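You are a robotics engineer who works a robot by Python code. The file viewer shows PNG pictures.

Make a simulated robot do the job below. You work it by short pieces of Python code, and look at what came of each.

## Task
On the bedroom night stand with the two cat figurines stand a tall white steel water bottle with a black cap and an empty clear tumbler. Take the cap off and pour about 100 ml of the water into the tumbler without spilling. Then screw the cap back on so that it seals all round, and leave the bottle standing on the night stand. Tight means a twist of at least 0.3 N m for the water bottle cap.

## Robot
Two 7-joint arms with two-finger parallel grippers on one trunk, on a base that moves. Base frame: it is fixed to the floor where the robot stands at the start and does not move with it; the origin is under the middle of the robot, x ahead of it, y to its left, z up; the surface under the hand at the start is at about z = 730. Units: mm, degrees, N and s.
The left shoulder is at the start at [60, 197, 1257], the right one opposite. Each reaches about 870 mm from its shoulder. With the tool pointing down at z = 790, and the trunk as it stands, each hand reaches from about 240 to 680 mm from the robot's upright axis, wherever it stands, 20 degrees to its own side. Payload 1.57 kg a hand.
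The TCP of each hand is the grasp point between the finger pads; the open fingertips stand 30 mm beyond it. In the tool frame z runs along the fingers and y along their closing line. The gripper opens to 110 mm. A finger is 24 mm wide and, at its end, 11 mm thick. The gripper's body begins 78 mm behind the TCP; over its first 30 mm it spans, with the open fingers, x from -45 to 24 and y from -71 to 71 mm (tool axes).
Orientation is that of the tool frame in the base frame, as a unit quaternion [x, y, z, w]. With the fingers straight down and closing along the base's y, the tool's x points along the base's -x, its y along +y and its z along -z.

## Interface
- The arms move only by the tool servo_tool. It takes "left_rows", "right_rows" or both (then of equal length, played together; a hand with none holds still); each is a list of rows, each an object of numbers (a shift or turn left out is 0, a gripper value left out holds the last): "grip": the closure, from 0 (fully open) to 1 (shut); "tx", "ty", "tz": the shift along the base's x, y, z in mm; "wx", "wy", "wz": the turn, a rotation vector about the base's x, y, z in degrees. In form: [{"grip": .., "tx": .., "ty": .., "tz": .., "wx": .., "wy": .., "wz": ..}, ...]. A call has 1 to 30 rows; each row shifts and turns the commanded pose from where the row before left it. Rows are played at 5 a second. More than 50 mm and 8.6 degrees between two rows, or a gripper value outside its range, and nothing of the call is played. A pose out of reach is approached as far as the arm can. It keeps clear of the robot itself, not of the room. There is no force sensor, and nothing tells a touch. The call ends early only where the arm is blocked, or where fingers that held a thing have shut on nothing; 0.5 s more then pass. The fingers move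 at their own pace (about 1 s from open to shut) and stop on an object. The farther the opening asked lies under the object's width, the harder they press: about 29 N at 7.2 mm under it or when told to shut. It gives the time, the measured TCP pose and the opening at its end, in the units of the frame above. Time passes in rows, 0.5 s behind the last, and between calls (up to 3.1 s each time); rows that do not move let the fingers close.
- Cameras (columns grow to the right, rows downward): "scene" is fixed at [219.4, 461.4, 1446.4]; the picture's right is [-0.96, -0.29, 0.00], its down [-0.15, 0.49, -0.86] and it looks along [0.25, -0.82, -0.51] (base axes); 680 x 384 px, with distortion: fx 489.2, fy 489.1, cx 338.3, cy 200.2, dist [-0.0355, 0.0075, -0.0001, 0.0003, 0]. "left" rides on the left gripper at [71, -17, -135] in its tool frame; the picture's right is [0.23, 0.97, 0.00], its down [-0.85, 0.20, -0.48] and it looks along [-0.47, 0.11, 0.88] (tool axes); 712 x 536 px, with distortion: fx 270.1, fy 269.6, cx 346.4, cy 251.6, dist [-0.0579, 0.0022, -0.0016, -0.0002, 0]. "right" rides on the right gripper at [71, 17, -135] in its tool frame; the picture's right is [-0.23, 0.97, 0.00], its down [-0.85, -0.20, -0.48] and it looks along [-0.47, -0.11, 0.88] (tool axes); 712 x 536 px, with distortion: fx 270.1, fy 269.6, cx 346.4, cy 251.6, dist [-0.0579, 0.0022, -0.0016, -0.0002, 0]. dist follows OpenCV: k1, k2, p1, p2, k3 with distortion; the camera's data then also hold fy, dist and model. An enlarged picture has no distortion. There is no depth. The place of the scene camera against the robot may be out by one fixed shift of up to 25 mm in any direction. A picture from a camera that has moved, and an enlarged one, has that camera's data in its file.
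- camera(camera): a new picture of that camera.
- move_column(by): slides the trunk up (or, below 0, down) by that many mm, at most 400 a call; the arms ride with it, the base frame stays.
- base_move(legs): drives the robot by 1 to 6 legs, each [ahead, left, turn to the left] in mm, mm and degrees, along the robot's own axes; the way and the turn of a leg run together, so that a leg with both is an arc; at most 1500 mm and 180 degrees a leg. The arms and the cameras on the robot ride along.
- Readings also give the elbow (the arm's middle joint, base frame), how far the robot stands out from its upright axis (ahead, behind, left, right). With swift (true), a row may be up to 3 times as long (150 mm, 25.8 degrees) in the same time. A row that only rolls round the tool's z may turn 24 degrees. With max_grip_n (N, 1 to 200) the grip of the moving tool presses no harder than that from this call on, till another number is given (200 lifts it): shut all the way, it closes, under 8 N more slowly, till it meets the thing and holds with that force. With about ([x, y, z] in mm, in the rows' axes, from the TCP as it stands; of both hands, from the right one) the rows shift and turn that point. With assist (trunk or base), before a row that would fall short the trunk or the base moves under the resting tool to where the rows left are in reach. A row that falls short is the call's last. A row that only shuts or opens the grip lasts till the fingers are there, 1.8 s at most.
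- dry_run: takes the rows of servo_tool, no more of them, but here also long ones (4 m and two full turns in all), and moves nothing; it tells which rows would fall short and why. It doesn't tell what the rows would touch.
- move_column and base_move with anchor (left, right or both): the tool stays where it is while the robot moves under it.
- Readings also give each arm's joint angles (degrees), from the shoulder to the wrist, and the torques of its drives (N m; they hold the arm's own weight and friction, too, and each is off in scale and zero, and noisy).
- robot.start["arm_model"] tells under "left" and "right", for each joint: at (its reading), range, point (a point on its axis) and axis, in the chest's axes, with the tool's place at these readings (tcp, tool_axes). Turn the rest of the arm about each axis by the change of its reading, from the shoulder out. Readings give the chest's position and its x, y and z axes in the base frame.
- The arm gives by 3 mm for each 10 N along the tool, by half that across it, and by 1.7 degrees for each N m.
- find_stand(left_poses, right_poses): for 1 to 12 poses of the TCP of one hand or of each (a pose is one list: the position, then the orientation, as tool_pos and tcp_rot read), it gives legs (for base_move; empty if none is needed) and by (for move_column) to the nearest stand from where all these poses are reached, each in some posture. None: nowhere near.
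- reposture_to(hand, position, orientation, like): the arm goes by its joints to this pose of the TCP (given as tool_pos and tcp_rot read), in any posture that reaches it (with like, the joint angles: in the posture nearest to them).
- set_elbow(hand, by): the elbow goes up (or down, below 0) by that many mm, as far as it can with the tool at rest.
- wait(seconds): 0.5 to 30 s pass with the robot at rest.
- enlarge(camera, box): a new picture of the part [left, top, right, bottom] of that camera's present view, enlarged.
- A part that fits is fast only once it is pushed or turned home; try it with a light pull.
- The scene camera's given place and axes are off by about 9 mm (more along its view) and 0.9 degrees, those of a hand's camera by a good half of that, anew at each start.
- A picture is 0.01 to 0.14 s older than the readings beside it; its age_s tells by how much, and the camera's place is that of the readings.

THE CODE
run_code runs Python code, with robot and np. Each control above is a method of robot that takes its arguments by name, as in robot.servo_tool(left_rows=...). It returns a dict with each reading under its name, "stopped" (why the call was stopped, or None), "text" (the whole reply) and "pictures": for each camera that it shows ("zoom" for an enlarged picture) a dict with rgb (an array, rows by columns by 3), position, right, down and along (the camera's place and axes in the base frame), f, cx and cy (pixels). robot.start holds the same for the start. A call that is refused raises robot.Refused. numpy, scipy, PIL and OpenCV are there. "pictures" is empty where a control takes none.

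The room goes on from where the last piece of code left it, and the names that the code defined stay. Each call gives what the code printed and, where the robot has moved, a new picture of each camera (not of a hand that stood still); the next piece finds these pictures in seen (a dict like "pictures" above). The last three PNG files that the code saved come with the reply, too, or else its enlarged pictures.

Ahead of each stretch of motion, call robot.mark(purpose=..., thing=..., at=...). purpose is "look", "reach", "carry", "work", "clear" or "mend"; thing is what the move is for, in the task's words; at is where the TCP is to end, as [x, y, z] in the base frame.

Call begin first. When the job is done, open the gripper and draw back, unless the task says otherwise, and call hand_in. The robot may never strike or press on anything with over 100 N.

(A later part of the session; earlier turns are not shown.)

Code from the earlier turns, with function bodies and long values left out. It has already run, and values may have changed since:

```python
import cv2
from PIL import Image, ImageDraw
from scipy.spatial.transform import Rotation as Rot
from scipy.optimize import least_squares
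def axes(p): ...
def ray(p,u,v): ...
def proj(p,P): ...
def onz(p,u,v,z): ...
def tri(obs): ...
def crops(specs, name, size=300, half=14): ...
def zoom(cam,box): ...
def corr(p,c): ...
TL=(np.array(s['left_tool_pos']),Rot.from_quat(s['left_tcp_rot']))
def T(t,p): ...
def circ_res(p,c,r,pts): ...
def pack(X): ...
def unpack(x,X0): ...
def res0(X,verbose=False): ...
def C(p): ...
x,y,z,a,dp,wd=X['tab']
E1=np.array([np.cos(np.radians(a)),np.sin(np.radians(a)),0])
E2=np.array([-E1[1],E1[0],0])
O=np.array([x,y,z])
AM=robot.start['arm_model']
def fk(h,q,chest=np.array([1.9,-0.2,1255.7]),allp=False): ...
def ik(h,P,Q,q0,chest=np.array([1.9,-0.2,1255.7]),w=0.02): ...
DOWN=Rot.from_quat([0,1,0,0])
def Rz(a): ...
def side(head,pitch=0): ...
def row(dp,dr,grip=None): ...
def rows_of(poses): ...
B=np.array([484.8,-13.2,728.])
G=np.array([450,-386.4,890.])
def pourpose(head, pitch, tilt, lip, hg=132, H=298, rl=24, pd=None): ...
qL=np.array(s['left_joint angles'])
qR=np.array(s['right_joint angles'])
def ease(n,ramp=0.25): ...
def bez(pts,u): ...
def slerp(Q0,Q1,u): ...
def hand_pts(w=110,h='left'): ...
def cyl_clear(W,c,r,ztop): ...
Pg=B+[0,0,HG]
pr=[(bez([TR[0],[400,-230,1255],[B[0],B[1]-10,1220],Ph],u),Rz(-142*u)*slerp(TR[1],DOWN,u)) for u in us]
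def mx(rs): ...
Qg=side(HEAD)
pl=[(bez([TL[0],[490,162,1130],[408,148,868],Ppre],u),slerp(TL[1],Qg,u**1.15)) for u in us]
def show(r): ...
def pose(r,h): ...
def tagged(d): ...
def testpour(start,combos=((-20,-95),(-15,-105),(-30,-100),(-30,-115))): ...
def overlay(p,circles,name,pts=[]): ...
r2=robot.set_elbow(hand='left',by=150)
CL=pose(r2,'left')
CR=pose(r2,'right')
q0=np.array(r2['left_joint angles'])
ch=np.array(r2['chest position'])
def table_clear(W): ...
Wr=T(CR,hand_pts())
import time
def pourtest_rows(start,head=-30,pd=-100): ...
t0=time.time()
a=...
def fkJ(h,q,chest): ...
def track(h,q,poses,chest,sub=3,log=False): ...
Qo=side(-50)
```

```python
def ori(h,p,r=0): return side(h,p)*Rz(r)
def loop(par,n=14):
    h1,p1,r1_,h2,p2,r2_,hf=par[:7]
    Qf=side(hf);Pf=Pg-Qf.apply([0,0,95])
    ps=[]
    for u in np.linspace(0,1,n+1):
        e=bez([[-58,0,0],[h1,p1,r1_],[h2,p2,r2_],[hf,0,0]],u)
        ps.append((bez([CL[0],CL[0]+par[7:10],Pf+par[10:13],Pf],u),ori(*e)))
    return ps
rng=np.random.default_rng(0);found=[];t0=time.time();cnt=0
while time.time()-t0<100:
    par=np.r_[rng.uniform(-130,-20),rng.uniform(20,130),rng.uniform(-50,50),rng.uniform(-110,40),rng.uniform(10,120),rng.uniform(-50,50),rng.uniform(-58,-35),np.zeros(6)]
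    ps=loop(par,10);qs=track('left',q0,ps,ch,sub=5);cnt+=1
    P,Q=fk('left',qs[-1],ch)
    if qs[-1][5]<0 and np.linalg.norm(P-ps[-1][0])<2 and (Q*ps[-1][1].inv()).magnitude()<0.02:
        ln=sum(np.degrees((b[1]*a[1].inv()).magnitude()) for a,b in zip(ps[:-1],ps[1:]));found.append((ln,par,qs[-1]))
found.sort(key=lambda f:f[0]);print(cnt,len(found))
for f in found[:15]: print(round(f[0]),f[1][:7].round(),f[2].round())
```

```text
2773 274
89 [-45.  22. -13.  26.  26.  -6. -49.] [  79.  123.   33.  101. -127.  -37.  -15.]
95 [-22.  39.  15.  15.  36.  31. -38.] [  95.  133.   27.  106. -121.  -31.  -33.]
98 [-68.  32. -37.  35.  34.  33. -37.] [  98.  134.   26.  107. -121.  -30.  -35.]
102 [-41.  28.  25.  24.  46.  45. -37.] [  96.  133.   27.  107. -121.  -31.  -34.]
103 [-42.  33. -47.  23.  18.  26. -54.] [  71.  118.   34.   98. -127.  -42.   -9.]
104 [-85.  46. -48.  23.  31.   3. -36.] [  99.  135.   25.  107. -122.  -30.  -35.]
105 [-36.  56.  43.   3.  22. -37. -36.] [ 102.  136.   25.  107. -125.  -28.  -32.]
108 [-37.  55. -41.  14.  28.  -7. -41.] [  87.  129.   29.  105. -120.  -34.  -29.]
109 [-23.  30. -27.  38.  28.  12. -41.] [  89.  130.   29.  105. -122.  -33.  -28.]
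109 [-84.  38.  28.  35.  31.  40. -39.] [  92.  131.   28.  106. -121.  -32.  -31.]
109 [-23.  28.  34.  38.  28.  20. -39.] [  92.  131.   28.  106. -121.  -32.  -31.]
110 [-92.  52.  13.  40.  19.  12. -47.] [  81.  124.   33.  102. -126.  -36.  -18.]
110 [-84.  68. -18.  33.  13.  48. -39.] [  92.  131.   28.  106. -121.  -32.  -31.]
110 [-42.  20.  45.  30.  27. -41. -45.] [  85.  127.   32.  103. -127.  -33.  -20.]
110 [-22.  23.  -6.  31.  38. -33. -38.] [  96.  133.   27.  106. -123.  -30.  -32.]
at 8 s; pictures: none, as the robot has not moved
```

```python
HP=hand_pts()
def clear_of(ps):
    c=[]
    for t in ps:
        W=T(t,HP);c.append([cyl_clear(W,B,45,1056),table_clear(W),W[:,2].min()-735])
    return np.min(c,0)
def plen(ps): return sum(np.linalg.norm(T(b,[0,0,z])-T(a,[0,0,z])) for a,b in zip(ps[:-1],ps[1:]) for z in(0,-243))+sum(np.degrees((b[1]*a[1].inv()).magnitude()) for a,b in zip(ps[:-1],ps[1:]))
found=[];t0=time.time();cnt=0
while time.time()-t0<150:
    par=np.r_[rng.uniform(-80,10),rng.uniform(0,70),rng.uniform(-15,15),rng.uniform(-60,40),rng.uniform(0,60),rng.uniform(-15,15),rng.uniform(-62,-38),rng.uniform([-40,-40,-20],[160,160,120]),rng.uniform([-80,-40,-20],[120,160,100])]
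    ps=loop(par,12)
    if clear_of(ps).min()<17.5: continue
    qs=track('left',q0,ps,ch,sub=5);cnt+=1
    P,Q=fk('left',qs[-1],ch)
    if qs[-1][5]<0 and np.linalg.norm(P-ps[-1][0])<2 and (Q*ps[-1][1].inv()).magnitude()<0.02: found.append((plen(ps),par,qs[-1]))
found.sort(key=lambda f:f[0]);print(cnt,len(found))
def full_test(par,n=14):
    ps=loop(par,n);Qf=ps[-1][1]
    ps=ps+[(Pg,Qf),(Pg+[0,0,50],Qf)]+[pourpose(-30,0,t,G+[0,12,h],pd=-100) for t,h in((40,130),(70,45),(95,25))]
    return robot.dry_run(left_rows=rows_of(ps))['text']
for f in found[:14]+sorted(found,key=lambda f:f[2][0])[:8]: print(round(f[0]),f[1].round().tolist(),f[2].round().tolist(),full_test(f[1])[:130])
```

```text
5255 127
562 [-42.0, 10.0, -4.0, 22.0, 31.0, -12.0, -41.0, 20.0, -14.0, 64.0, -51.0, 56.0, 27.0] [91.0, 130.0, 29.0, 105.0, -123.0, -32.0, -28.0] left hand would fall short: row 5, 6, 7, 8, 9, 10, 11, 12, 13, 14, 15, 16, 17, 18, 19 (row 5: the arm would meet the robot's body;
595 [-23.0, 37.0, -12.0, 11.0, 16.0, -2.0, -44.0, 3.0, 29.0, 38.0, -55.0, 31.0, 51.0] [87.0, 128.0, 31.0, 104.0, -125.0, -33.0, -23.0] left hand would fall short: row 5 (row 5: the arm would meet the robot's body; short by 5.0 mm and 4.0 degrees; another posture of
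615 [-12.0, 45.0, 13.0, 21.0, 6.0, -15.0, -42.0, 31.0, 82.0, -20.0, -54.0, 32.0, 6.0] [89.0, 129.0, 30.0, 105.0, -123.0, -33.0, -27.0] left hand would fall short: row 4, 10 (row 4: the arm would meet the robot's body; short by 4.0 mm and 6.0 degrees; another postur
622 [7.0, 25.0, 5.0, 15.0, 27.0, 15.0, -41.0, -1.0, 49.0, 1.0, -66.0, 103.0, 32.0] [89.0, 129.0, 29.0, 105.0, -121.0, -33.0, -28.0] left hand would fall short: row 2, 3, 4, 5, 6, 7, 8, 9, 10, 11, 12, 13, 14, 15, 16, 17, 18, 19 (row 2: the arm would meet the robo
626 [-39.0, 1.0, 5.0, 26.0, 49.0, -2.0, -39.0, 87.0, 85.0, 34.0, -56.0, 111.0, 11.0] [94.0, 132.0, 28.0, 106.0, -123.0, -31.0, -30.0] left hand would fall short: row 5, 6, 7, 8, 9, 10, 11, 12, 13, 14, 15, 16, 17, 18, 19 (row 5: the arm would meet the robot's body;
626 [-24.0, 16.0, 11.0, 18.0, 36.0, 11.0, -38.0, 51.0, 117.0, 23.0, -72.0, 147.0, -13.0] [95.0, 133.0, 27.0, 106.0, -121.0, -31.0, -33.0] left hand would fall short: row 5, 6, 7, 8, 9, 10, 11, 12, 13, 14, 15, 16, 17, 18, 19 (row 5: the arm would meet the robot's body;
632 [-31.0, 44.0, 15.0, 32.0, 14.0, 0.0, -49.0, -23.0, 106.0, -3.0, -3.0, 133.0, 3.0] [79.0, 123.0, 33.0, 101.0, -127.0, -37.0, -15.0] left hand would fall short: row 7 (row 7: the arm would meet the robot's body; short by 2.0 mm and 4.0 degrees; another posture of
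639 [-21.0, 30.0, 12.0, 23.0, 30.0, -1.0, -40.0, -22.0, 138.0, -6.0, 4.0, 115.0, 41.0] [92.0, 131.0, 29.0, 106.0, -123.0, -32.0, -29.0] every row is in reach
639 [5.0, 34.0, -12.0, 12.0, 4.0, 3.0, -38.0, -34.0, -40.0, 66.0, -34.0, 154.0, -16.0] [93.0, 132.0, 27.0, 106.0, -119.0, -32.0, -34.0] left hand would fall short: row 2, 3, 4, 5, 6, 7, 8, 9, 10, 11, 12, 13, 14, 15, 16, 17, 18, 19 (row 2: the arm would meet the robo
642 [-8.0, 37.0, 9.0, 27.0, 5.0, -3.0, -43.0, 35.0, 125.0, -9.0, 8.0, 115.0, 76.0] [87.0, 128.0, 31.0, 104.0, -123.0, -34.0, -25.0] left hand would fall short: row 3, 17 (row 3: the arm would meet the robot's body; short by 4.0 mm and 2.0 degrees; another postur
648 [-51.0, 51.0, 13.0, 35.0, 22.0, -3.0, -44.0, -6.0, -35.0, 32.0, -24.0, 85.0, 43.0] [87.0, 128.0, 31.0, 104.0, -125.0, -33.0, -23.0] every row is in reach
648 [-4.0, 41.0, 13.0, 16.0, 3.0, -4.0, -51.0, 124.0, 148.0, -3.0, -5.0, 120.0, 39.0] [76.0, 121.0, 34.0, 100.0, -129.0, -38.0, -11.0] left hand would fall short: row 4 (row 4: the arm would meet the robot's body; short by 5.0 mm and 2.0 degrees; another posture of
652 [-64.0, 58.0, 8.0, 38.0, 28.0, 2.0, -41.0, 3.0, 45.0, -2.0, -6.0, 123.0, 8.0] [90.0, 130.0, 29.0, 105.0, -124.0, -32.0, -27.0] left hand would fall short: row 15 (row 15: the arm would meet the robot's body; short by 23.0 mm and 0.0 degrees; another posture
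657 [-10.0, 27.0, 8.0, 4.0, 25.0, 8.0, -41.0, -39.0, 1.0, 76.0, -58.0, 9.0, 59.0] [91.0, 131.0, 29.0, 105.0, -124.0, -31.0, -27.0] left hand would fall short: row 3, 8, 9, 10, 15 (row 3: the arm would meet the robot's body; short by 9.0 mm and 6.0 degrees; anot
772 [-25.0, 40.0, -10.0, 31.0, 15.0, 11.0, -62.0, -5.0, 12.0, 106.0, -66.0, 41.0, 22.0] [62.0, 113.0, 34.0, 91.0, -131.0, -49.0, 1.0] left hand would fall short: row 6 (row 6: the arm would meet the robot's body; short by 4.0 mm and 5.0 degrees; another posture of
839 [9.0, 57.0, 6.0, 33.0, 11.0, 9.0, -60.0, 142.0, 136.0, 8.0, -53.0, 158.0, 21.0] [64.0, 115.0, 34.0, 92.0, -132.0, -47.0, 1.0] left hand would fall short: row 5 (row 5: the arm would meet the robot's body; short by 5.0 mm and 2.0 degrees; another posture of
709 [-15.0, 35.0, 1.0, 35.0, 18.0, 1.0, -60.0, 20.0, 38.0, 35.0, -76.0, 117.0, 8.0] [65.0, 115.0, 34.0, 93.0, -131.0, -47.0, -1.0] left hand would fall short: row 4 (row 4: the arm would meet the robot's body; short by 10.0 mm and 8.0 degrees; another posture o
909 [10.0, 68.0, 8.0, 22.0, 8.0, -13.0, -60.0, -26.0, 140.0, 100.0, -64.0, 21.0, 32.0] [65.0, 115.0, 35.0, 92.0, -133.0, -47.0, 1.0] left hand would fall short: row 17 (row 17: the arm would meet the robot's body; short by 191.0 mm and 39.0 degrees; another postu
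661 [-10.0, 26.0, 0.0, 22.0, 21.0, 7.0, -59.0, -6.0, 109.0, 64.0, -34.0, 54.0, -13.0] [65.0, 115.0, 34.0, 94.0, -130.0, -46.0, -2.0] left hand would fall short: row 17 (row 17: the arm would meet the robot's body; short by 155.0 mm and 31.0 degrees; another postu
764 [-3.0, 62.0, 3.0, 33.0, 9.0, 10.0, -58.0, -25.0, 117.0, -18.0, 6.0, 155.0, 65.0] [66.0, 116.0, 34.0, 94.0, -130.0, -45.0, -2.0] left hand would fall short: row 17 (row 17: the arm would meet the robot's body; short by 195.0 mm and 39.0 degrees; another postu
943 [-35.0, 64.0, -13.0, 40.0, 4.0, 5.0, -56.0, 140.0, 110.0, 96.0, -71.0, 147.0, 90.0] [70.0, 118.0, 34.0, 96.0, -129.0, -43.0, -6.0] every row is in reach
750 [-20.0, 64.0, -15.0, 36.0, 18.0, -10.0, -55.0, 15.0, 64.0, 35.0, -38.0, 74.0, 24.0] [70.0, 118.0, 34.0, 97.0, -130.0, -42.0, -6.0] left hand would fall short: row 17 (row 17: the arm would meet the robot's body; short by 204.0 mm and 40.0 degrees; another postu
at 8 s; pictures: scene
```

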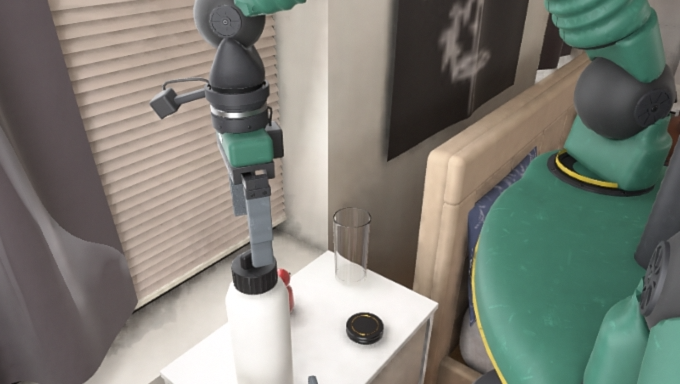

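```python
def resample(ps,n,ramp=0.2,wrot=4.0):
    d=np.r_[0,np.cumsum([np.hypot(np.linalg.norm(b[0]-a[0]),wrot*np.degrees((b[1]*a[1].inv()).magnitude())) for a,b in zip(ps[:-1],ps[1:])])]
    out=[]
    for u in ease(n,ramp)*d[-1]:
        i=min(np.searchsorted(d,u,side='right')-1,len(ps)-2);f=(u-d[i])/(d[i+1]-d[i])
        out.append((ps[i][0]+(ps[i+1][0]-ps[i][0])*f,slerp(ps[i][1],ps[i+1][1],f)))
    return out
cands=[np.array(c,float) for c in([-51,51,13,35,22,-3,-44,-6,-35,32,-24,85,43],[-21,30,12,23,30,-1,-40,-22,138,-6,4,115,41],[-40,45,0,30,25,0,-44,-10,90,20,0,120,40],[-35,45,0,30,20,0,-46,0,110,30,10,130,40])]
for c in cands:
    ps=resample(loop(c,60),20);ps[0]=CL;Qf=ps[-1][1]
    tail=[(Pg,Qf),(Pg+[0,0,50],Qf)]+[pourpose(-30,0,t,G+[0,12,h],pd=-100) for t,h in((40,130),(70,45),(95,25))]
    qs=track('left',q0,ps,ch)
    print(clear_of(ps).round(),np.round(mx(rows_of(ps)),1),qs[-1].round(),np.abs(np.diff(qs,axis=0)).max().round(),robot.dry_run(left_rows=rows_of(ps+tail))['text'][:120])
    print('   ',[full_test(c+rng.normal(0,3,13))[:38] for i in range(5)])
```

```text
[ 18. 100.  18.] [7.8 6.8] [  85.  127.   31.  104. -124.  -34.  -23.] 24.0 left hand would fall short: row 12 (row 12: the arm would meet the robot's body; short by 2.0 mm and 3.0 degrees; anothe
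    ['every row is in reach', 'left hand would fall short: row 15 (ro', 'left hand would fall short: row 15 (ro', 'left hand would fall short: row 15 (ro', 'every row is in reach']
[ 26. 100.  18.] [20.8  6.7] [  91.  131.   29.  106. -122.  -32.  -30.] 22.0 left hand would fall short: row 10 (row 10: the arm would meet the robot's body; short by 4.0 mm and 5.0 degrees; anothe
    ['every row is in reach', 'left hand would fall short: row 4, 5, ', 'every row is in reach', 'left hand would fall short: row 7 (row', 'left hand would fall short: row 8 (row']
[ 26. 100.  18.] [14.5  6.8] [  85.  127.   31.  104. -124.  -34.  -23.] 27.0 left hand would fall short: row 12 (row 12: the arm would meet the robot's body; short by 14.0 mm and 6.0 degrees; anoth
    ['left hand would fall short: row 10 (ro', 'left hand would fall short: row 10 (ro', 'left hand would fall short: row 8 (row', 'every row is in reach', 'every row is in reach']
[ 25. 100.  18.] [16.6  7. ] [  82.  125.   32.  103. -125.  -35.  -20.] 26.0 every row is in reach
    ['left hand would fall short: row 8 (row', 'left hand would fall short: row 8 (row', 'left hand would fall short: row 9 (row', 'left hand would fall short: row 8 (row', 'left hand would fall short: row 9 (row']
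at 8 s; pictures: scene
```

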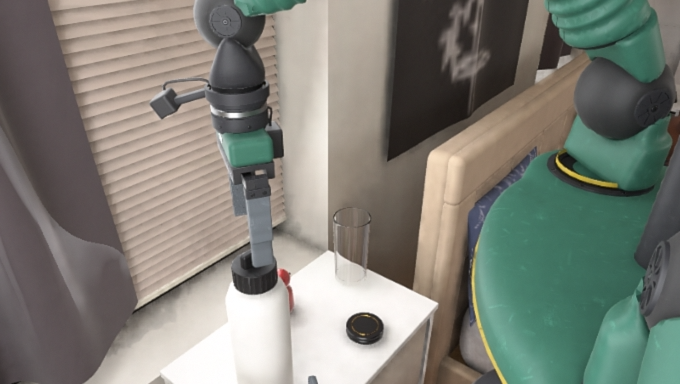

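```python
def elbow_up(h,q,chest,dz,log=False):
    q=np.array(q,float);rg=np.array(AM[h]['range']);P0_,M0,J,pts=fkJ(h,q,chest);z0=pts[3][2]
    for i in range(400):
        P,M,J,pts=fkJ(h,q,chest);n=np.linalg.svd(J)[2][-1]
        g=(fkJ(h,q+n*0.5,chest)[3][3][2]-pts[3][2])*np.sign(dz)
        if abs(g)<0.01 or (pts[3][2]-z0)/dz>=1: break
        qn=q+n*np.sign(g)*1.5
        for it in range(2):
            P,M,J,_=fkJ(h,qn,chest);e=np.r_[(P0_-P)/1000,Rot.from_matrix(M0@M.T).as_rotvec()];qn=qn+np.degrees(J.T@np.linalg.solve(J@J.T+1e-5*np.eye(6),e))
        if (qn<rg[:,0]).any() or (qn>rg[:,1]).any(): break
        q=qn
    return q,fkJ(h,q,chest)[3][3]
print(track('left',q0,resample(loop(cands[3],60),10),ch).round())
for h1,p1 in((-45,25),(-40,30),(-30,25),(-50,35),(-58,45),(-58,55),(-45,45),(-30,40)):
  for hf in(-30,-45):
    Qf=side(hf);Pf=Pg-Qf.apply([0,0,95]);m=(CL[0]+[-5,30,15],side(h1,p1))
    qa=track('left',q0,[CL,m],ch)[-1];qb,el=elbow_up('left',qa,ch,400);qc=track('left',qb,[m,(Pf,Qf)],ch)[-1]
    print(h1,p1,hf,qa.round().tolist(),qb.round().tolist(),el.round().tolist(),qc.round().tolist())
```

```text
[[  79.  120.   39.   98.   31.   34. -171.]
 [  88.  118.   40.  108.   32.   19. -172.]
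 [ 102.  122.   41.  120.   28.   -1. -172.]
 [ 120.  130.   37.  128.   20.  -20. -172.]
 [ 129.  136.   25.  133.   -6.  -29. -154.]
 [ 129.  136.   14.  128.  -51.  -22. -115.]
 [ 129.  137.   18.  119.  -92.  -13.  -74.]
 [ 102.  131.   28.  112. -115.  -24.  -39.]
 [  87.  127.   31.  105. -123.  -33.  -24.]
 [  82.  125.   32.  103. -125.  -35.  -20.]]
-45 25 -30 [97.0, 121.0, 44.0, 124.0, 30.0, -12.0, -172.0] [15.0, 80.0, 0.0, 124.0, -53.0, -78.0, -21.0] [362.0, 281.0, 1274.0] [16.0, 111.0, 13.0, 108.0, -52.0, -106.0, -38.0]
-45 25 -45 [97.0, 121.0, 44.0, 124.0, 30.0, -12.0, -172.0] [15.0, 80.0, 0.0, 124.0, -53.0, -78.0, -21.0] [362.0, 281.0, 1274.0] [18.0, 104.0, 5.0, 103.0, -64.0, -97.0, -27.0]
-40 30 -30 [103.0, 126.0, 44.0, 128.0, 26.0, -25.0, -171.0] [10.0, 77.0, 0.0, 128.0, -43.0, -78.0, -20.0] [366.0, 255.0, 1290.0] [10.0, 110.0, 11.0, 108.0, -47.0, -110.0, -34.0]
-40 30 -45 [103.0, 126.0, 44.0, 128.0, 26.0, -25.0, -171.0] [10.0, 77.0, 0.0, 128.0, -43.0, -78.0, -20.0] [366.0, 255.0, 1290.0] [13.0, 103.0, 3.0, 103.0, -61.0, -101.0, -25.0]
-30 25 -30 [123.0, 136.0, 31.0, 129.0, 13.0, -25.0, -171.0] [4.0, 83.0, -0.0, 129.0, -30.0, -93.0, -17.0] [373.0, 219.0, 1257.0] [0.0, 108.0, 7.0, 108.0, -36.0, -115.0, -27.0]
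-30 25 -45 [123.0, 136.0, 31.0, 129.0, 13.0, -25.0, -171.0] [4.0, 83.0, -0.0, 129.0, -30.0, -93.0, -17.0] [373.0, 219.0, 1257.0] [2.0, 104.0, -3.0, 103.0, -50.0, -110.0, -18.0]
-50 35 -30 [86.0, 113.0, 50.0, 126.0, 38.0, -21.0, -169.0] [13.0, 72.0, -0.0, 126.0, -54.0, -64.0, -18.0] [360.0, 266.0, 1319.0] [17.0, 111.0, 13.0, 108.0, -52.0, -105.0, -39.0]
-50 35 -45 [86.0, 113.0, 50.0, 126.0, 38.0, -21.0, -169.0] [13.0, 72.0, -0.0, 126.0, -54.0, -64.0, -18.0] [360.0, 266.0, 1319.0] [20.0, 104.0, 6.0, 103.0, -66.0, -95.0, -28.0]
-58 45 -30 [69.0, 96.0, 51.0, 125.0, 45.0, -19.0, -160.0] [10.0, 65.0, 0.0, 125.0, -60.0, -49.0, -12.0] [352.0, 249.0, 1357.0] [18.0, 111.0, 14.0, 108.0, -54.0, -104.0, -40.0]
-58 45 -45 [69.0, 96.0, 51.0, 125.0, 45.0, -19.0, -160.0] [10.0, 65.0, 0.0, 125.0, -60.0, -49.0, -12.0] [352.0, 249.0, 1357.0] [23.0, 104.0, 8.0, 103.0, -69.0, -93.0, -29.0]
-58 55 -30 [62.0, 91.0, 54.0, 126.0, 52.0, -29.0, -157.0] [4.0, 59.0, -0.0, 126.0, -56.0, -38.0, -7.0] [345.0, 218.0, 1384.0] [13.0, 110.0, 12.0, 108.0, -49.0, -108.0, -36.0]
-58 55 -45 [62.0, 91.0, 54.0, 126.0, 52.0, -29.0, -157.0] [4.0, 59.0, -0.0, 126.0, -56.0, -38.0, -7.0] [345.0, 218.0, 1384.0] [21.0, 104.0, 7.0, 103.0, -67.0, -95.0, -28.0]
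-45 45 -30 [85.0, 118.0, 56.0, 130.0, 35.0, -42.0, -163.0] [5.0, 66.0, -0.0, 130.0, -41.0, -56.0, -14.0] [357.0, 226.0, 1353.0] [9.0, 109.0, 11.0, 108.0, -45.0, -111.0, -34.0]
-45 45 -45 [85.0, 118.0, 56.0, 130.0, 35.0, -42.0, -163.0] [5.0, 66.0, -0.0, 130.0, -41.0, -56.0, -14.0] [357.0, 226.0, 1353.0] [15.0, 104.0, 4.0, 103.0, -62.0, -100.0, -26.0]
-30 40 -30 [109.0, 138.0, 43.0, 134.0, 16.0, -51.0, -165.0] [-2.0, 71.0, -0.0, 134.0, -22.0, -73.0, -12.0] [365.0, 189.0, 1325.0] [-2.0, 108.0, 6.0, 108.0, -34.0, -115.0, -24.0]
-30 40 -45 [109.0, 138.0, 43.0, 134.0, 16.0, -51.0, -165.0] [-2.0, 71.0, -0.0, 134.0, -22.0, -73.0, -12.0] [365.0, 189.0, 1325.0] [2.0, 104.0, -3.0, 103.0, -50.0, -111.0, -18.0]
at 8 s; pictures: none, as the robot has not moved
```

```python
m=(CL[0]+[-4,14,10],side(-50,34))
ps=resample([CL,m],7,0.3);rs=rows_of(ps);print(clear_of(ps),mx(rs),track('left',q0,ps,ch)[-1].round())
d=robot.dry_run(left_rows=rs)['text'];print(d);assert 'every row' in d
robot.mark(purpose='mend',thing='water bottle',at=[float(v) for v in m[0]])
r3=robot.servo_tool(left_rows=rs);show(r3)
qa=np.array(r3['left_joint angles']);qb,el=elbow_up('left',qa,ch,400);print(qb.round(),el)
if qa[5]<-8 and qb[5]<0:
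    r4=robot.set_elbow(hand='left',by=float(round(el[2]-r3['left_elbow'][2]-10)));show(r4)
    CL=pose(r4,'left');HEAD=-50;Qg=side(HEAD);testpour(CL)
```

```text
[40.54 99.83 18.7 ] (np.float64(3.6013005474346826), np.float64(7.118647425581245)) [  86.  117.   50.  125.   35.  -22. -169.]
every row is in reach
t 9.3 stopped None chest [2.5, 1.9, 1254.6]
left [429.6, 83.4, 868.4] [0.372, 0.801, -0.198, 0.425] w 110.2 
   q [79.9, 110.0, 47.7, 125.5, 17.4, -18.4, -145.5] 
   tau [0.43, -9.04, 3.89, 3.77, -0.08, 1.0, 0.13] elbow [137.5, 473.4, 1129.4]
right [484.4, -11.2, 1105.7] [0.946, 0.325, -0.003, 0.001] w 109.9 
   q [-27.7, 31.0, -5.6, 95.0, 3.4, 54.4, 162.9] 
   tau [-0.57, -14.06, -0.28, -5.55, -0.02, 0.0, 0.02] elbow [230.8, -109.0, 1505.9]
[  9.  73.   0. 126. -50. -67. -18.] [ 364.22  249.27 1311.66]
t 11.6 stopped None chest [3.2, 0.5, 1253.6]
left [429.6, 83.3, 868.8] [0.373, 0.8, -0.199, 0.426] w 110.2 
   q [29.7, 75.9, 15.8, 125.7, -53.7, -51.2, -31.8] 
   tau [0.42, -12.77, 1.11, 0.31, -0.32, -0.73, 0.08] elbow [333.1, 340.7, 1298.6]
right [484.1, -11.5, 1106.0] [0.946, 0.325, -0.003, 0.001] w 109.9 
   q [-27.9, 30.8, -5.6, 95.0, 3.4, 54.6, 163.0] 
   tau [-0.53, -13.36, -0.1, -5.76, -0.04, -0.07, 0.03] elbow [233.3, -110.8, 1504.1]
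-20 -95 every row is in reach
-15 -105 left hand would fall short: row 3, 4, 5 (row 3: the arm would meet the robot's body; short by 11.0 mm and 3.0 degrees; another posture of the arm reaches the last pose; with assist the robot looks for a place from which the rows are in reach)
-30 -100 every row is in reach
-30 -115 every row is in reach
at 12 s; pictures: scene, left
```

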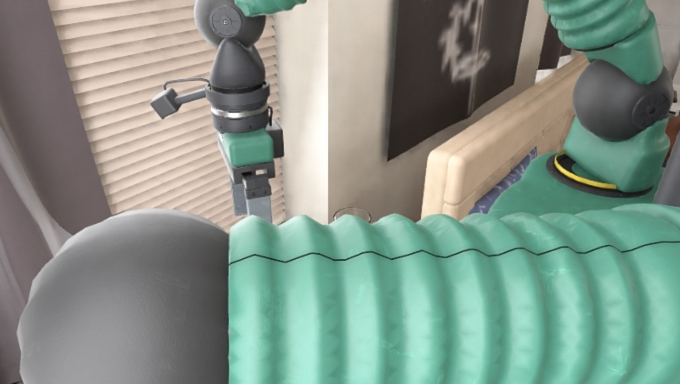

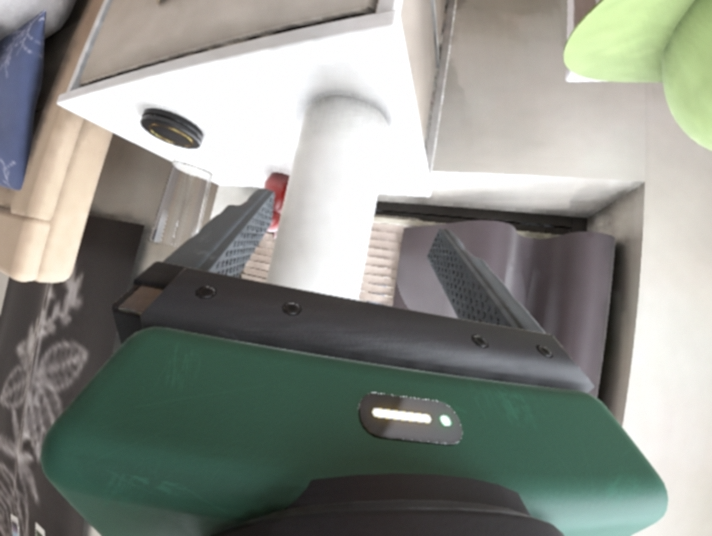

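```python
L3=zoom('left',[230,70,470,300]);overlay(L3,[(B,44.3),(B+[0,0,60],44.3),(B+[0,0,130],44.3)],'a.png')
R3=zoom('right',[190,100,430,260]);overlay(R3,[],'b.png',pts=[T(CL,[x,y,30]) for x in(-11,11) for y in(-66,-55,55,66)])
```

```text
at 12 s; pictures: a.png, b.png
```

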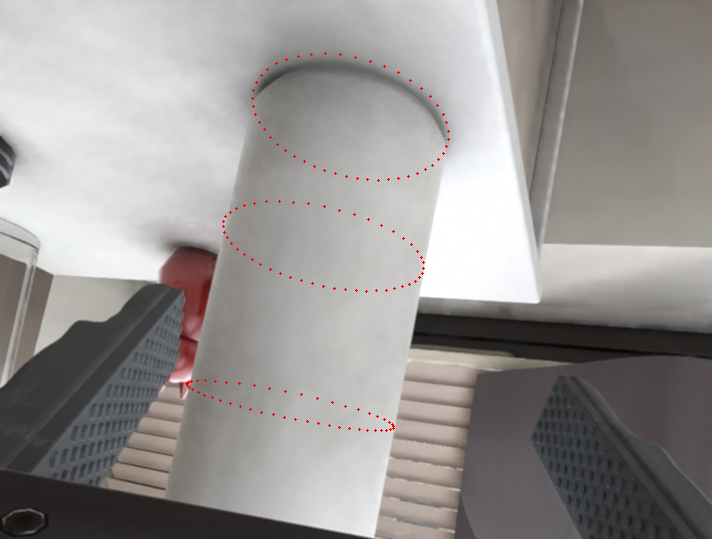

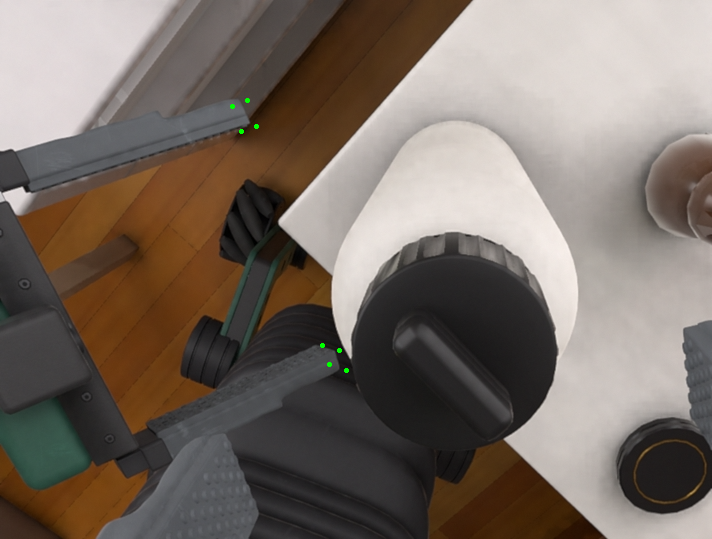

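```python
HEAD=-52;Qg=side(HEAD);zg=Qg.apply([0,0,1])
ps=[(bez([CL[0],Pg-zg*85,Pg-zg*60,Pg],u),slerp(CL[1],Qg,min(1,u/0.75))) for u in np.linspace(0,1,41)]
ps=resample(ps,12,0.25);rs=rows_of(ps)
HPd=np.array([[x,sg*55,z] for sg in(-1,1) for x in(-12,12) for z in np.linspace(-78,30,28)])
print([round(cyl_clear(T(t,HPd),B,44.3,1056),1) for t in ps],clear_of(ps),mx(rs),track('left',r4['left_joint angles'],ps,ch)[-1].round())
d=robot.dry_run(left_rows=rs)['text'];print(d);assert 'every row' in d
robot.mark(purpose='reach',thing='water bottle',at=[float(v) for v in Pg])
r5=robot.servo_tool(left_rows=rs);show(r5)
e=Qg.inv().apply(Pg-pose(r5,'left')[0]);print('err in tool',e)
if abs(e[1])<2:
    r6=robot.servo_tool(left_rows=[dict(grip=1.0)]);show(r6)
R4=zoom('right',[270,120,430,250])
```

```text
[np.float64(41.1), np.float64(40.3), np.float64(37.8), np.float64(33.9), np.float64(29.3), np.float64(24.7), np.float64(20.2), np.float64(16.0), np.float64(12.7), np.float64(10.6), np.float64(10.7), np.float64(10.7), np.float64(10.7)] [ 9.92 25.34 18.  ] (np.float64(18.000552029140202), np.float64(4.861248208333831)) [ 27. 106.  24.  91. -78. -70. -22.]
every row is in reach
t 14.3 stopped None chest [3.4, 0.5, 1253.6]
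left [485.8, -13.7, 857.5] [0.31, 0.634, -0.311, 0.636] w 110.2 
   q [26.4, 105.9, 23.9, 91.9, -77.5, -70.4, -22.4] 
   tau [0.07, -13.04, 2.52, 0.55, -0.36, -1.01, 0.08] elbow [324.1, 310.6, 1138.7]
right [484.3, -11.3, 1105.7] [0.946, 0.325, -0.003, 0.001] w 109.9 
   q [-27.9, 30.8, -5.6, 95.0, 3.4, 54.6, 163.0] 
   tau [-0.38, -13.92, -0.19, -5.5, -0.03, 0.01, 0.01] elbow [233.3, -110.8, 1504.1]
err in tool [-0.5  -0.48 -1.01]
t 15.4 stopped None chest [3.0, 0.8, 1253.6]
left [485.8, -12.6, 858.7] [0.31, 0.637, -0.31, 0.634] w 85.3 
   q [26.5, 105.5, 23.9, 92.3, -77.2, -70.1, -22.6] 
   tau [-0.54, -12.34, 2.19, 0.38, -0.35, -0.65, 0.14] elbow [326.2, 314.2, 1140.2]
right [484.0, -11.1, 1105.9] [0.946, 0.325, -0.003, 0.001] w 109.9 
   q [-27.9, 30.8, -5.6, 95.0, 3.4, 54.6, 163.0] 
   tau [-0.39, -13.47, -0.23, -5.57, -0.03, 0.01, -0.02] elbow [233.3, -110.8, 1504.1]
at 15 s; pictures: scene, left, 138_zoom.png
```

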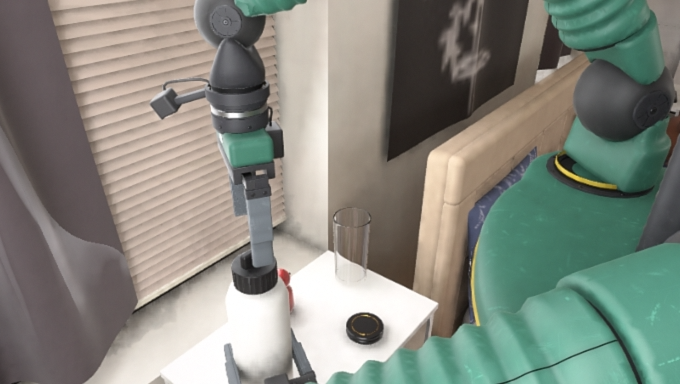

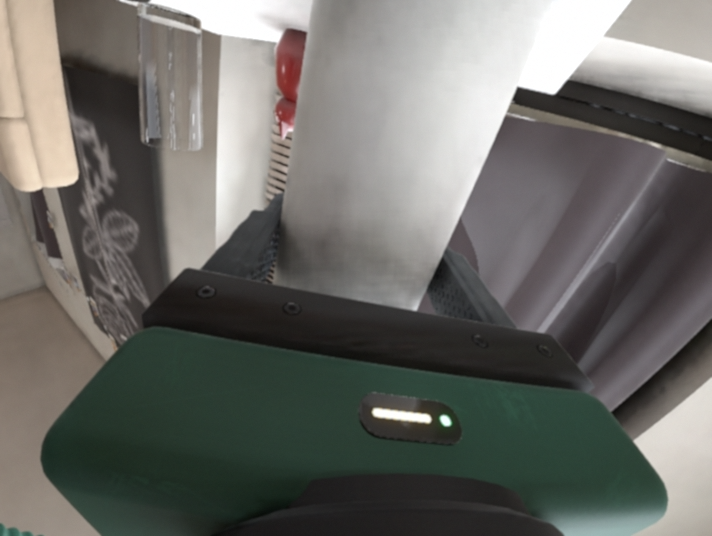

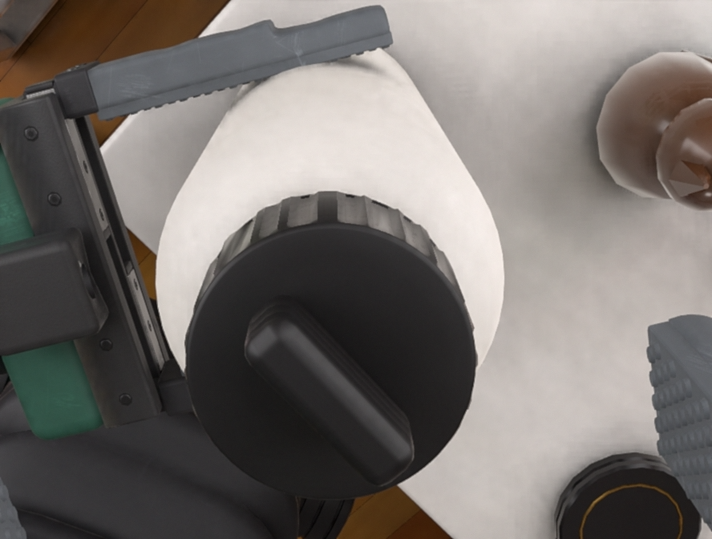

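```python
CR=pose(r6,'right')
pts=[(186,362),(328,499),(476,357),(330,222),(228,459),(433,457),(232,260),(430,261)]
for free in ('r','z'):
    f=(lambda x:circ_res(C(R4),[x[0],x[1],1033.4],x[2],pts)) if free=='r' else (lambda x:circ_res(C(R4),x,29.9,pts))
    so=least_squares(f,[485,-13,30 if free=='r' else 1033]);print(free,so.x,so.fun)
print(CR[0],CR[1].apply([0,0,1]))
S4=zoom('scene',[170,185,350,300]);S4b=zoom('scene',[150,240,400,384])
```

```text
r [484.44  -8.71  29.65] [-0.05 -0.04  0.98  0.36  0.61 -1.   -0.48 -0.41]
z [ 483.87   -8.97 1031.61] [-0.05 -0.04  0.98  0.36  0.61 -1.   -0.48 -0.41]
[ 484.   -11.1 1105.9] [-0.01 -0.   -1.  ]
at 15 s; pictures: 140_zoom.png, 141_zoom.png
```

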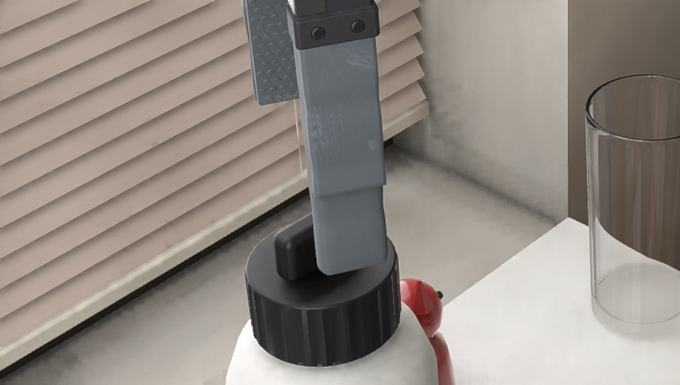

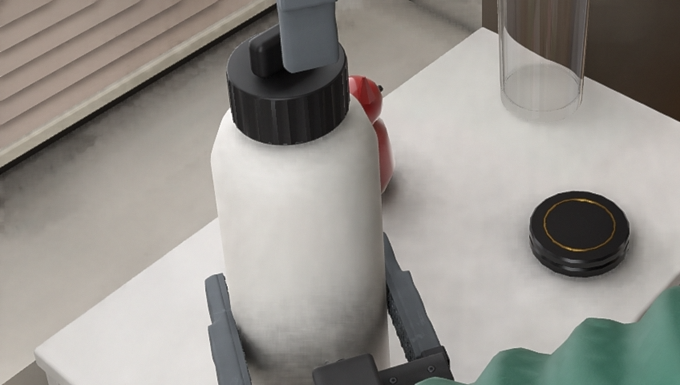

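```python
YAW0=-142
Pc=np.array([484.2,-8.8,1038.]);Qc=Rz(YAW0)*DOWN
us_=ease(6,0.3)
ps=[(bez([CR[0],Pc+[0,0,35],Pc],u),slerp(CR[1],Qc,u)) for u in us_];rs=rows_of(ps)
for r_,u in zip(rs,us_[1:]): r_['grip']=float(0.33*u)
robot.mark(purpose='reach',thing='water bottle cap',at=[float(v) for v in Pc])
r7=robot.servo_tool(right_rows=rs);show(r7)
R5=zoom('right',[250,170,450,330]);S5=zoom('scene',[190,225,320,305])
t=pose(r7,'right');overlay(R5,[([t[0][0],t[0][1],1032.5],29.8),([t[0][0],t[0][1],1003.6],29.8)],'a.png');Image.fromarray(S5['rgb']).save('b.png')
```

```text
t 17.3 stopped None chest [3.1, 0.9, 1253.6]
left [485.8, -12.6, 858.7] [0.309, 0.637, -0.309, 0.635] w 85.3 
   q [26.5, 105.6, 23.9, 92.3, -77.2, -70.1, -22.6] 
   tau [-0.44, -11.79, 1.98, 0.18, -0.38, -0.57, 0.17] elbow [326.2, 314.2, 1140.2]
right [484.0, -9.8, 1038.1] [0.945, 0.326, 0.0, -0.001] w 72.8 
   q [-27.9, 37.8, -5.3, 97.9, 4.8, 44.4, 162.2] 
   tau [-0.25, -14.96, -0.27, -4.87, -0.02, 0.01, 0.0] elbow [256.2, -99.0, 1474.7]
at 17 s; pictures: scene, right, left, a.png, b.png
```

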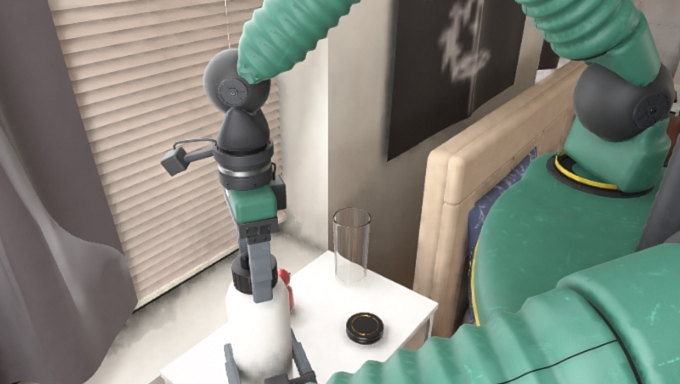

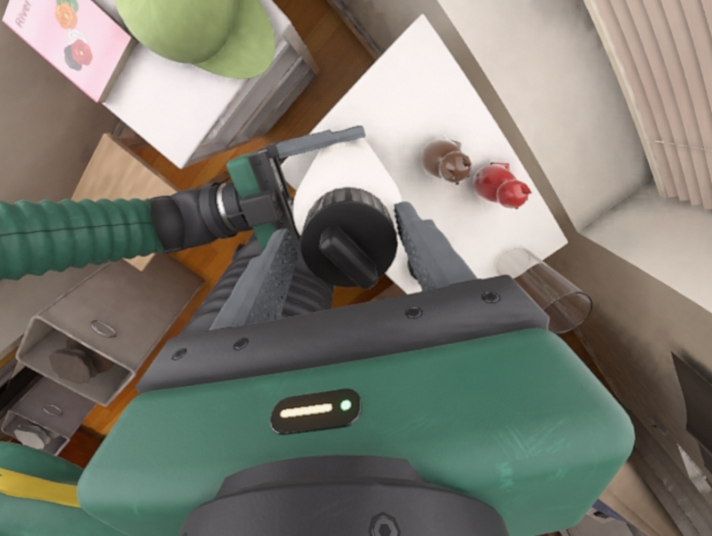

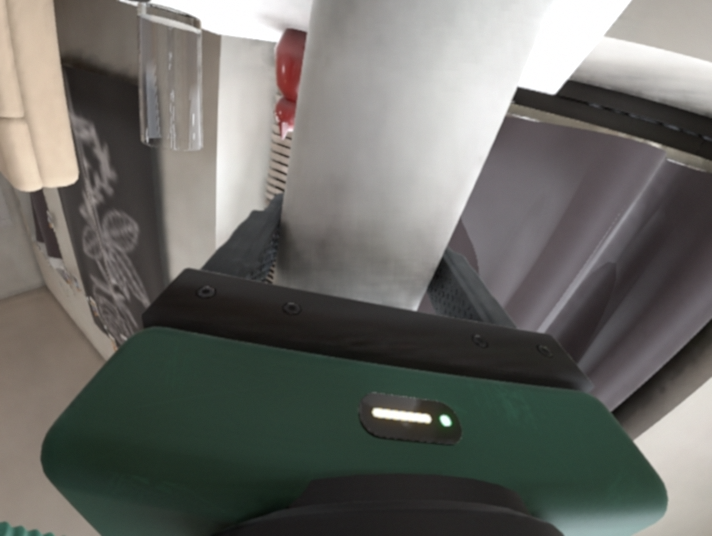

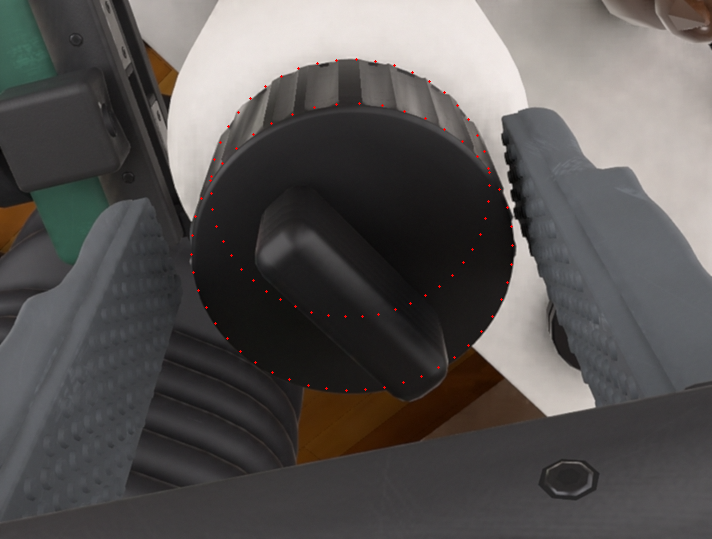

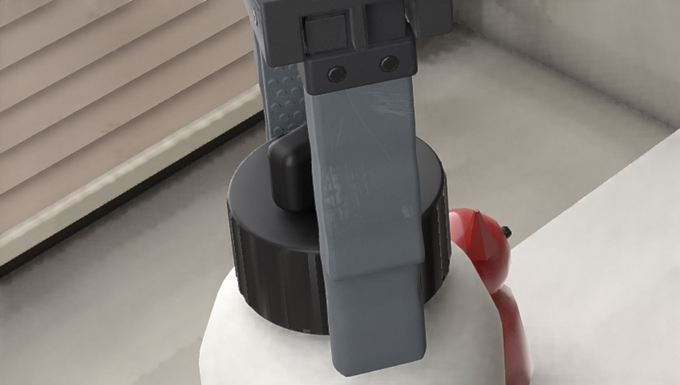

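```python
robot.mark(purpose='work',thing='water bottle cap',at=[484.0,-9.8,1041.0])
r8=robot.servo_tool(right_rows=[dict(grip=1.0)]);show(r8)
R6=zoom('right',[250,170,450,330]);S6=zoom('scene',[190,225,320,305])
PITCH=3.0
r9=robot.servo_tool(right_rows=[row([0,0,PITCH*a/360],[0,0,a]) for a in(4,7,10,13,15,15,15,11)]);show(r9)
R7=zoom('right',[250,170,450,330]);S7=zoom('scene',[190,225,320,305])
def pair(name,*ps_): Image.fromarray(np.hstack([p['rgb'] for p in ps_])).save(name)
pair('a.png',R6,R7);pair('b.png',S6,S7)
def yaw(r): 
    v=pose(r,'right')[1].apply([-1,0,0]);return np.degrees(np.arctan2(v[1],v[0]))
print(yaw(r8),yaw(r9))
```

```text
t 18.3 stopped None chest [3.0, 0.5, 1253.6]
left [485.4, -12.2, 858.9] [0.308, 0.636, -0.31, 0.636] w 85.3 
   q [26.6, 105.6, 23.8, 92.3, -77.4, -70.3, -22.5] 
   tau [-0.9, -11.61, 2.21, -0.21, -0.42, -0.45, 0.2] elbow [326.2, 314.2, 1140.2]
right [484.9, -10.7, 1038.0] [0.946, 0.325, 0.0, 0.0] w 59.2 
   q [-27.8, 37.9, -5.5, 97.7, 4.7, 44.5, 162.3] 
   tau [-1.53, -14.64, 1.11, -4.43, 0.43, 0.03, -0.04] elbow [256.2, -99.0, 1474.7]
t 20.3 stopped None chest [3.1, 0.1, 1253.6]
left [485.8, -12.5, 858.8] [0.309, 0.637, -0.309, 0.635] w 85.3 
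   q [26.6, 105.6, 23.9, 92.5, -77.1, -70.1, -22.7] 
   tau [-1.11, -11.38, 2.43, 0.47, -0.49, -0.43, 0.12] elbow [326.2, 314.2, 1140.2]
right [485.4, -10.3, 1038.6] [0.436, 0.9, -0.001, -0.002] w 59.2 
   q [-13.0, 38.6, 14.3, 97.3, -12.4, 45.7, 84.9] 
   tau [-1.45, -14.72, 3.17, -4.72, 0.63, -0.42, -0.08] elbow [272.3, -138.9, 1474.7]
-142.0794978331689 -51.69549735638284
at 20 s; pictures: scene, right, left, a.png, b.png
```

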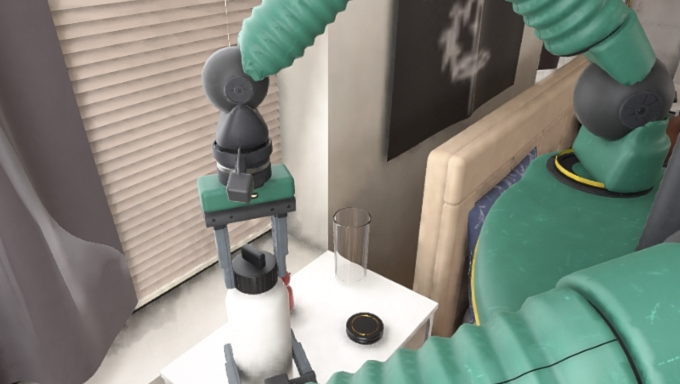

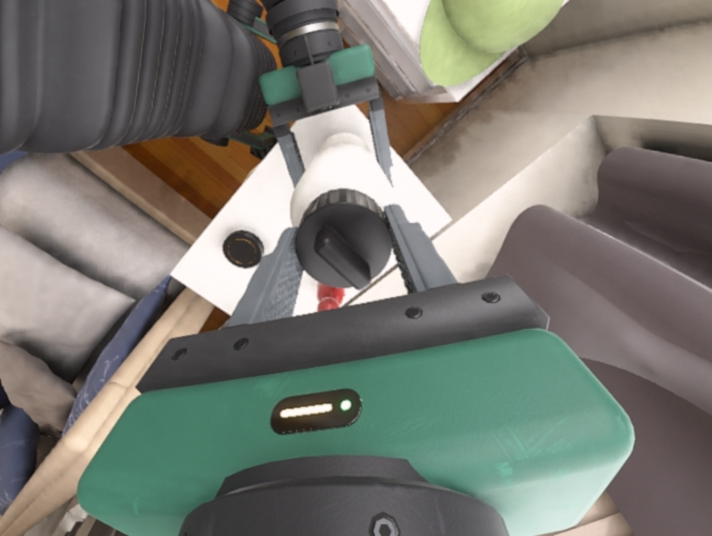

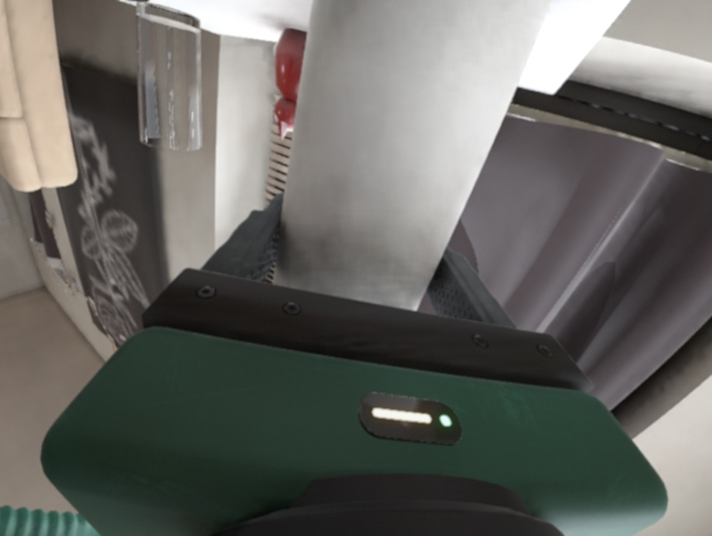

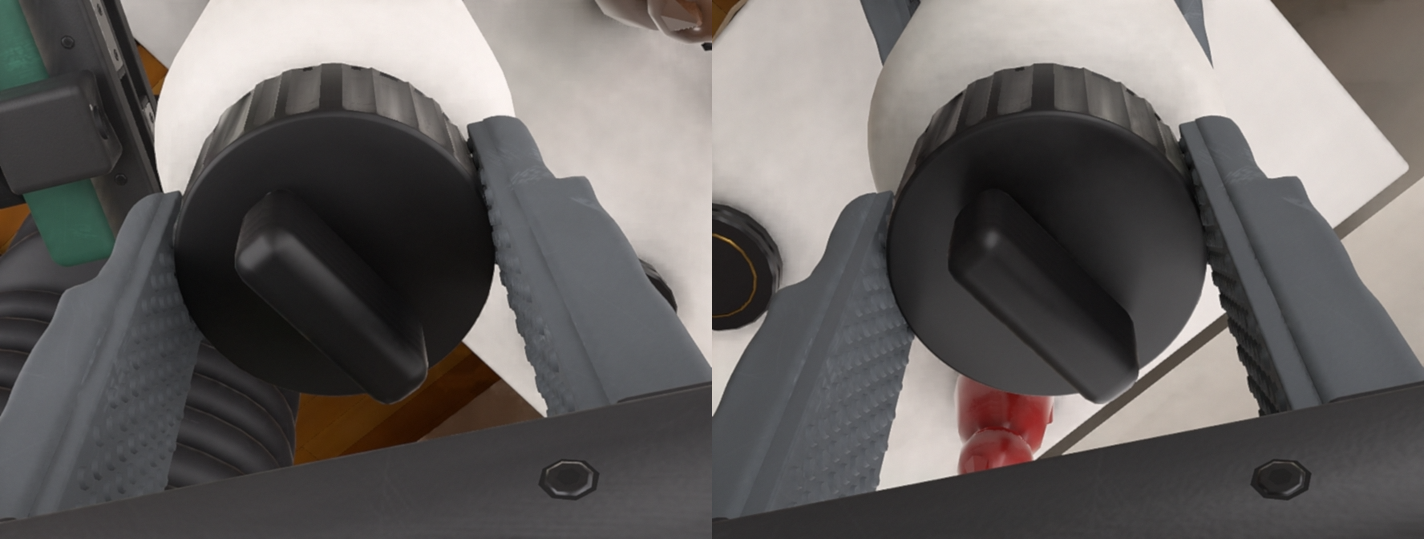

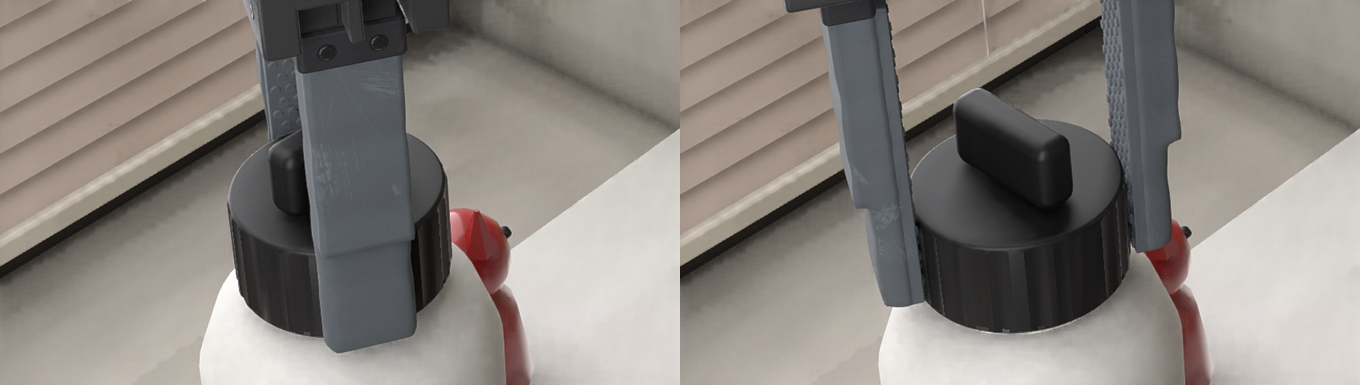

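```python
print([l for l in r9['text'].split('\n') if 'allow' in l])
angs=[8,14]+[20]*11+[12,6];tot=sum(angs)
rs=[row([0.7*a/tot,-0.7*a/tot,PITCH*a/360],[0,0,a]) for a in angs]
t=pose(r9,'right');print(tot,track('right',r9['right_joint angles'],[(t[0],Rz(a)*t[1]) for a in np.linspace(0,tot,7)],ch).round())
d=robot.dry_run(right_rows=rs)['text'];print(d);assert 'every row' in d
r10=robot.servo_tool(right_rows=rs);show(r10);print(yaw(r10),[l for l in r10['text'].split('\n') if 'allow' in l])
R8=zoom('right',[250,170,450,330]);S8=zoom('scene',[190,225,320,305])
pair('a.png',R7,R8);pair('b.png',S6,S8)
```

```text
["right joints allow a turn about the tool's z of: [90.0, -290.0]"]
260 [[  -6.   41.   24.   97.  -22.   47.   48.]
 [   1.   44.   34.   97.  -31.   49.   11.]
 [   7.   47.   43.   97.  -40.   52.  -26.]
 [  13.   51.   52.   97.  -48.   56.  -64.]
 [  17.   56.   59.   97.  -55.   60. -104.]
 [  20.   61.   66.   97.  -61.   65. -144.]]
every row is in reach
t 23.8 stopped None chest [4.2, 0.6, 1254.9]
left [485.8, -12.9, 858.7] [0.31, 0.636, -0.31, 0.635] w 85.3 
   q [26.4, 105.9, 23.8, 91.8, -77.4, -70.2, -22.4] 
   tau [-0.76, -11.78, 1.93, 0.61, -0.57, -0.53, 0.17] elbow [325.8, 313.2, 1140.2]
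right [485.2, -11.0, 1043.1] [0.969, 0.246, -0.001, 0.003] w 59.2 
   q [19.4, 60.0, 65.9, 97.4, -60.7, 65.7, -143.4] 
   tau [-1.36, -13.15, 6.72, -3.33, 0.1, -0.31, 0.0] elbow [329.4, -259.1, 1400.3]
-151.51103610897118 ["right joints allow a turn about the tool's z of: [350.0, -30.0]"]
at 24 s; pictures: scene, right, left, a.png, b.png
```

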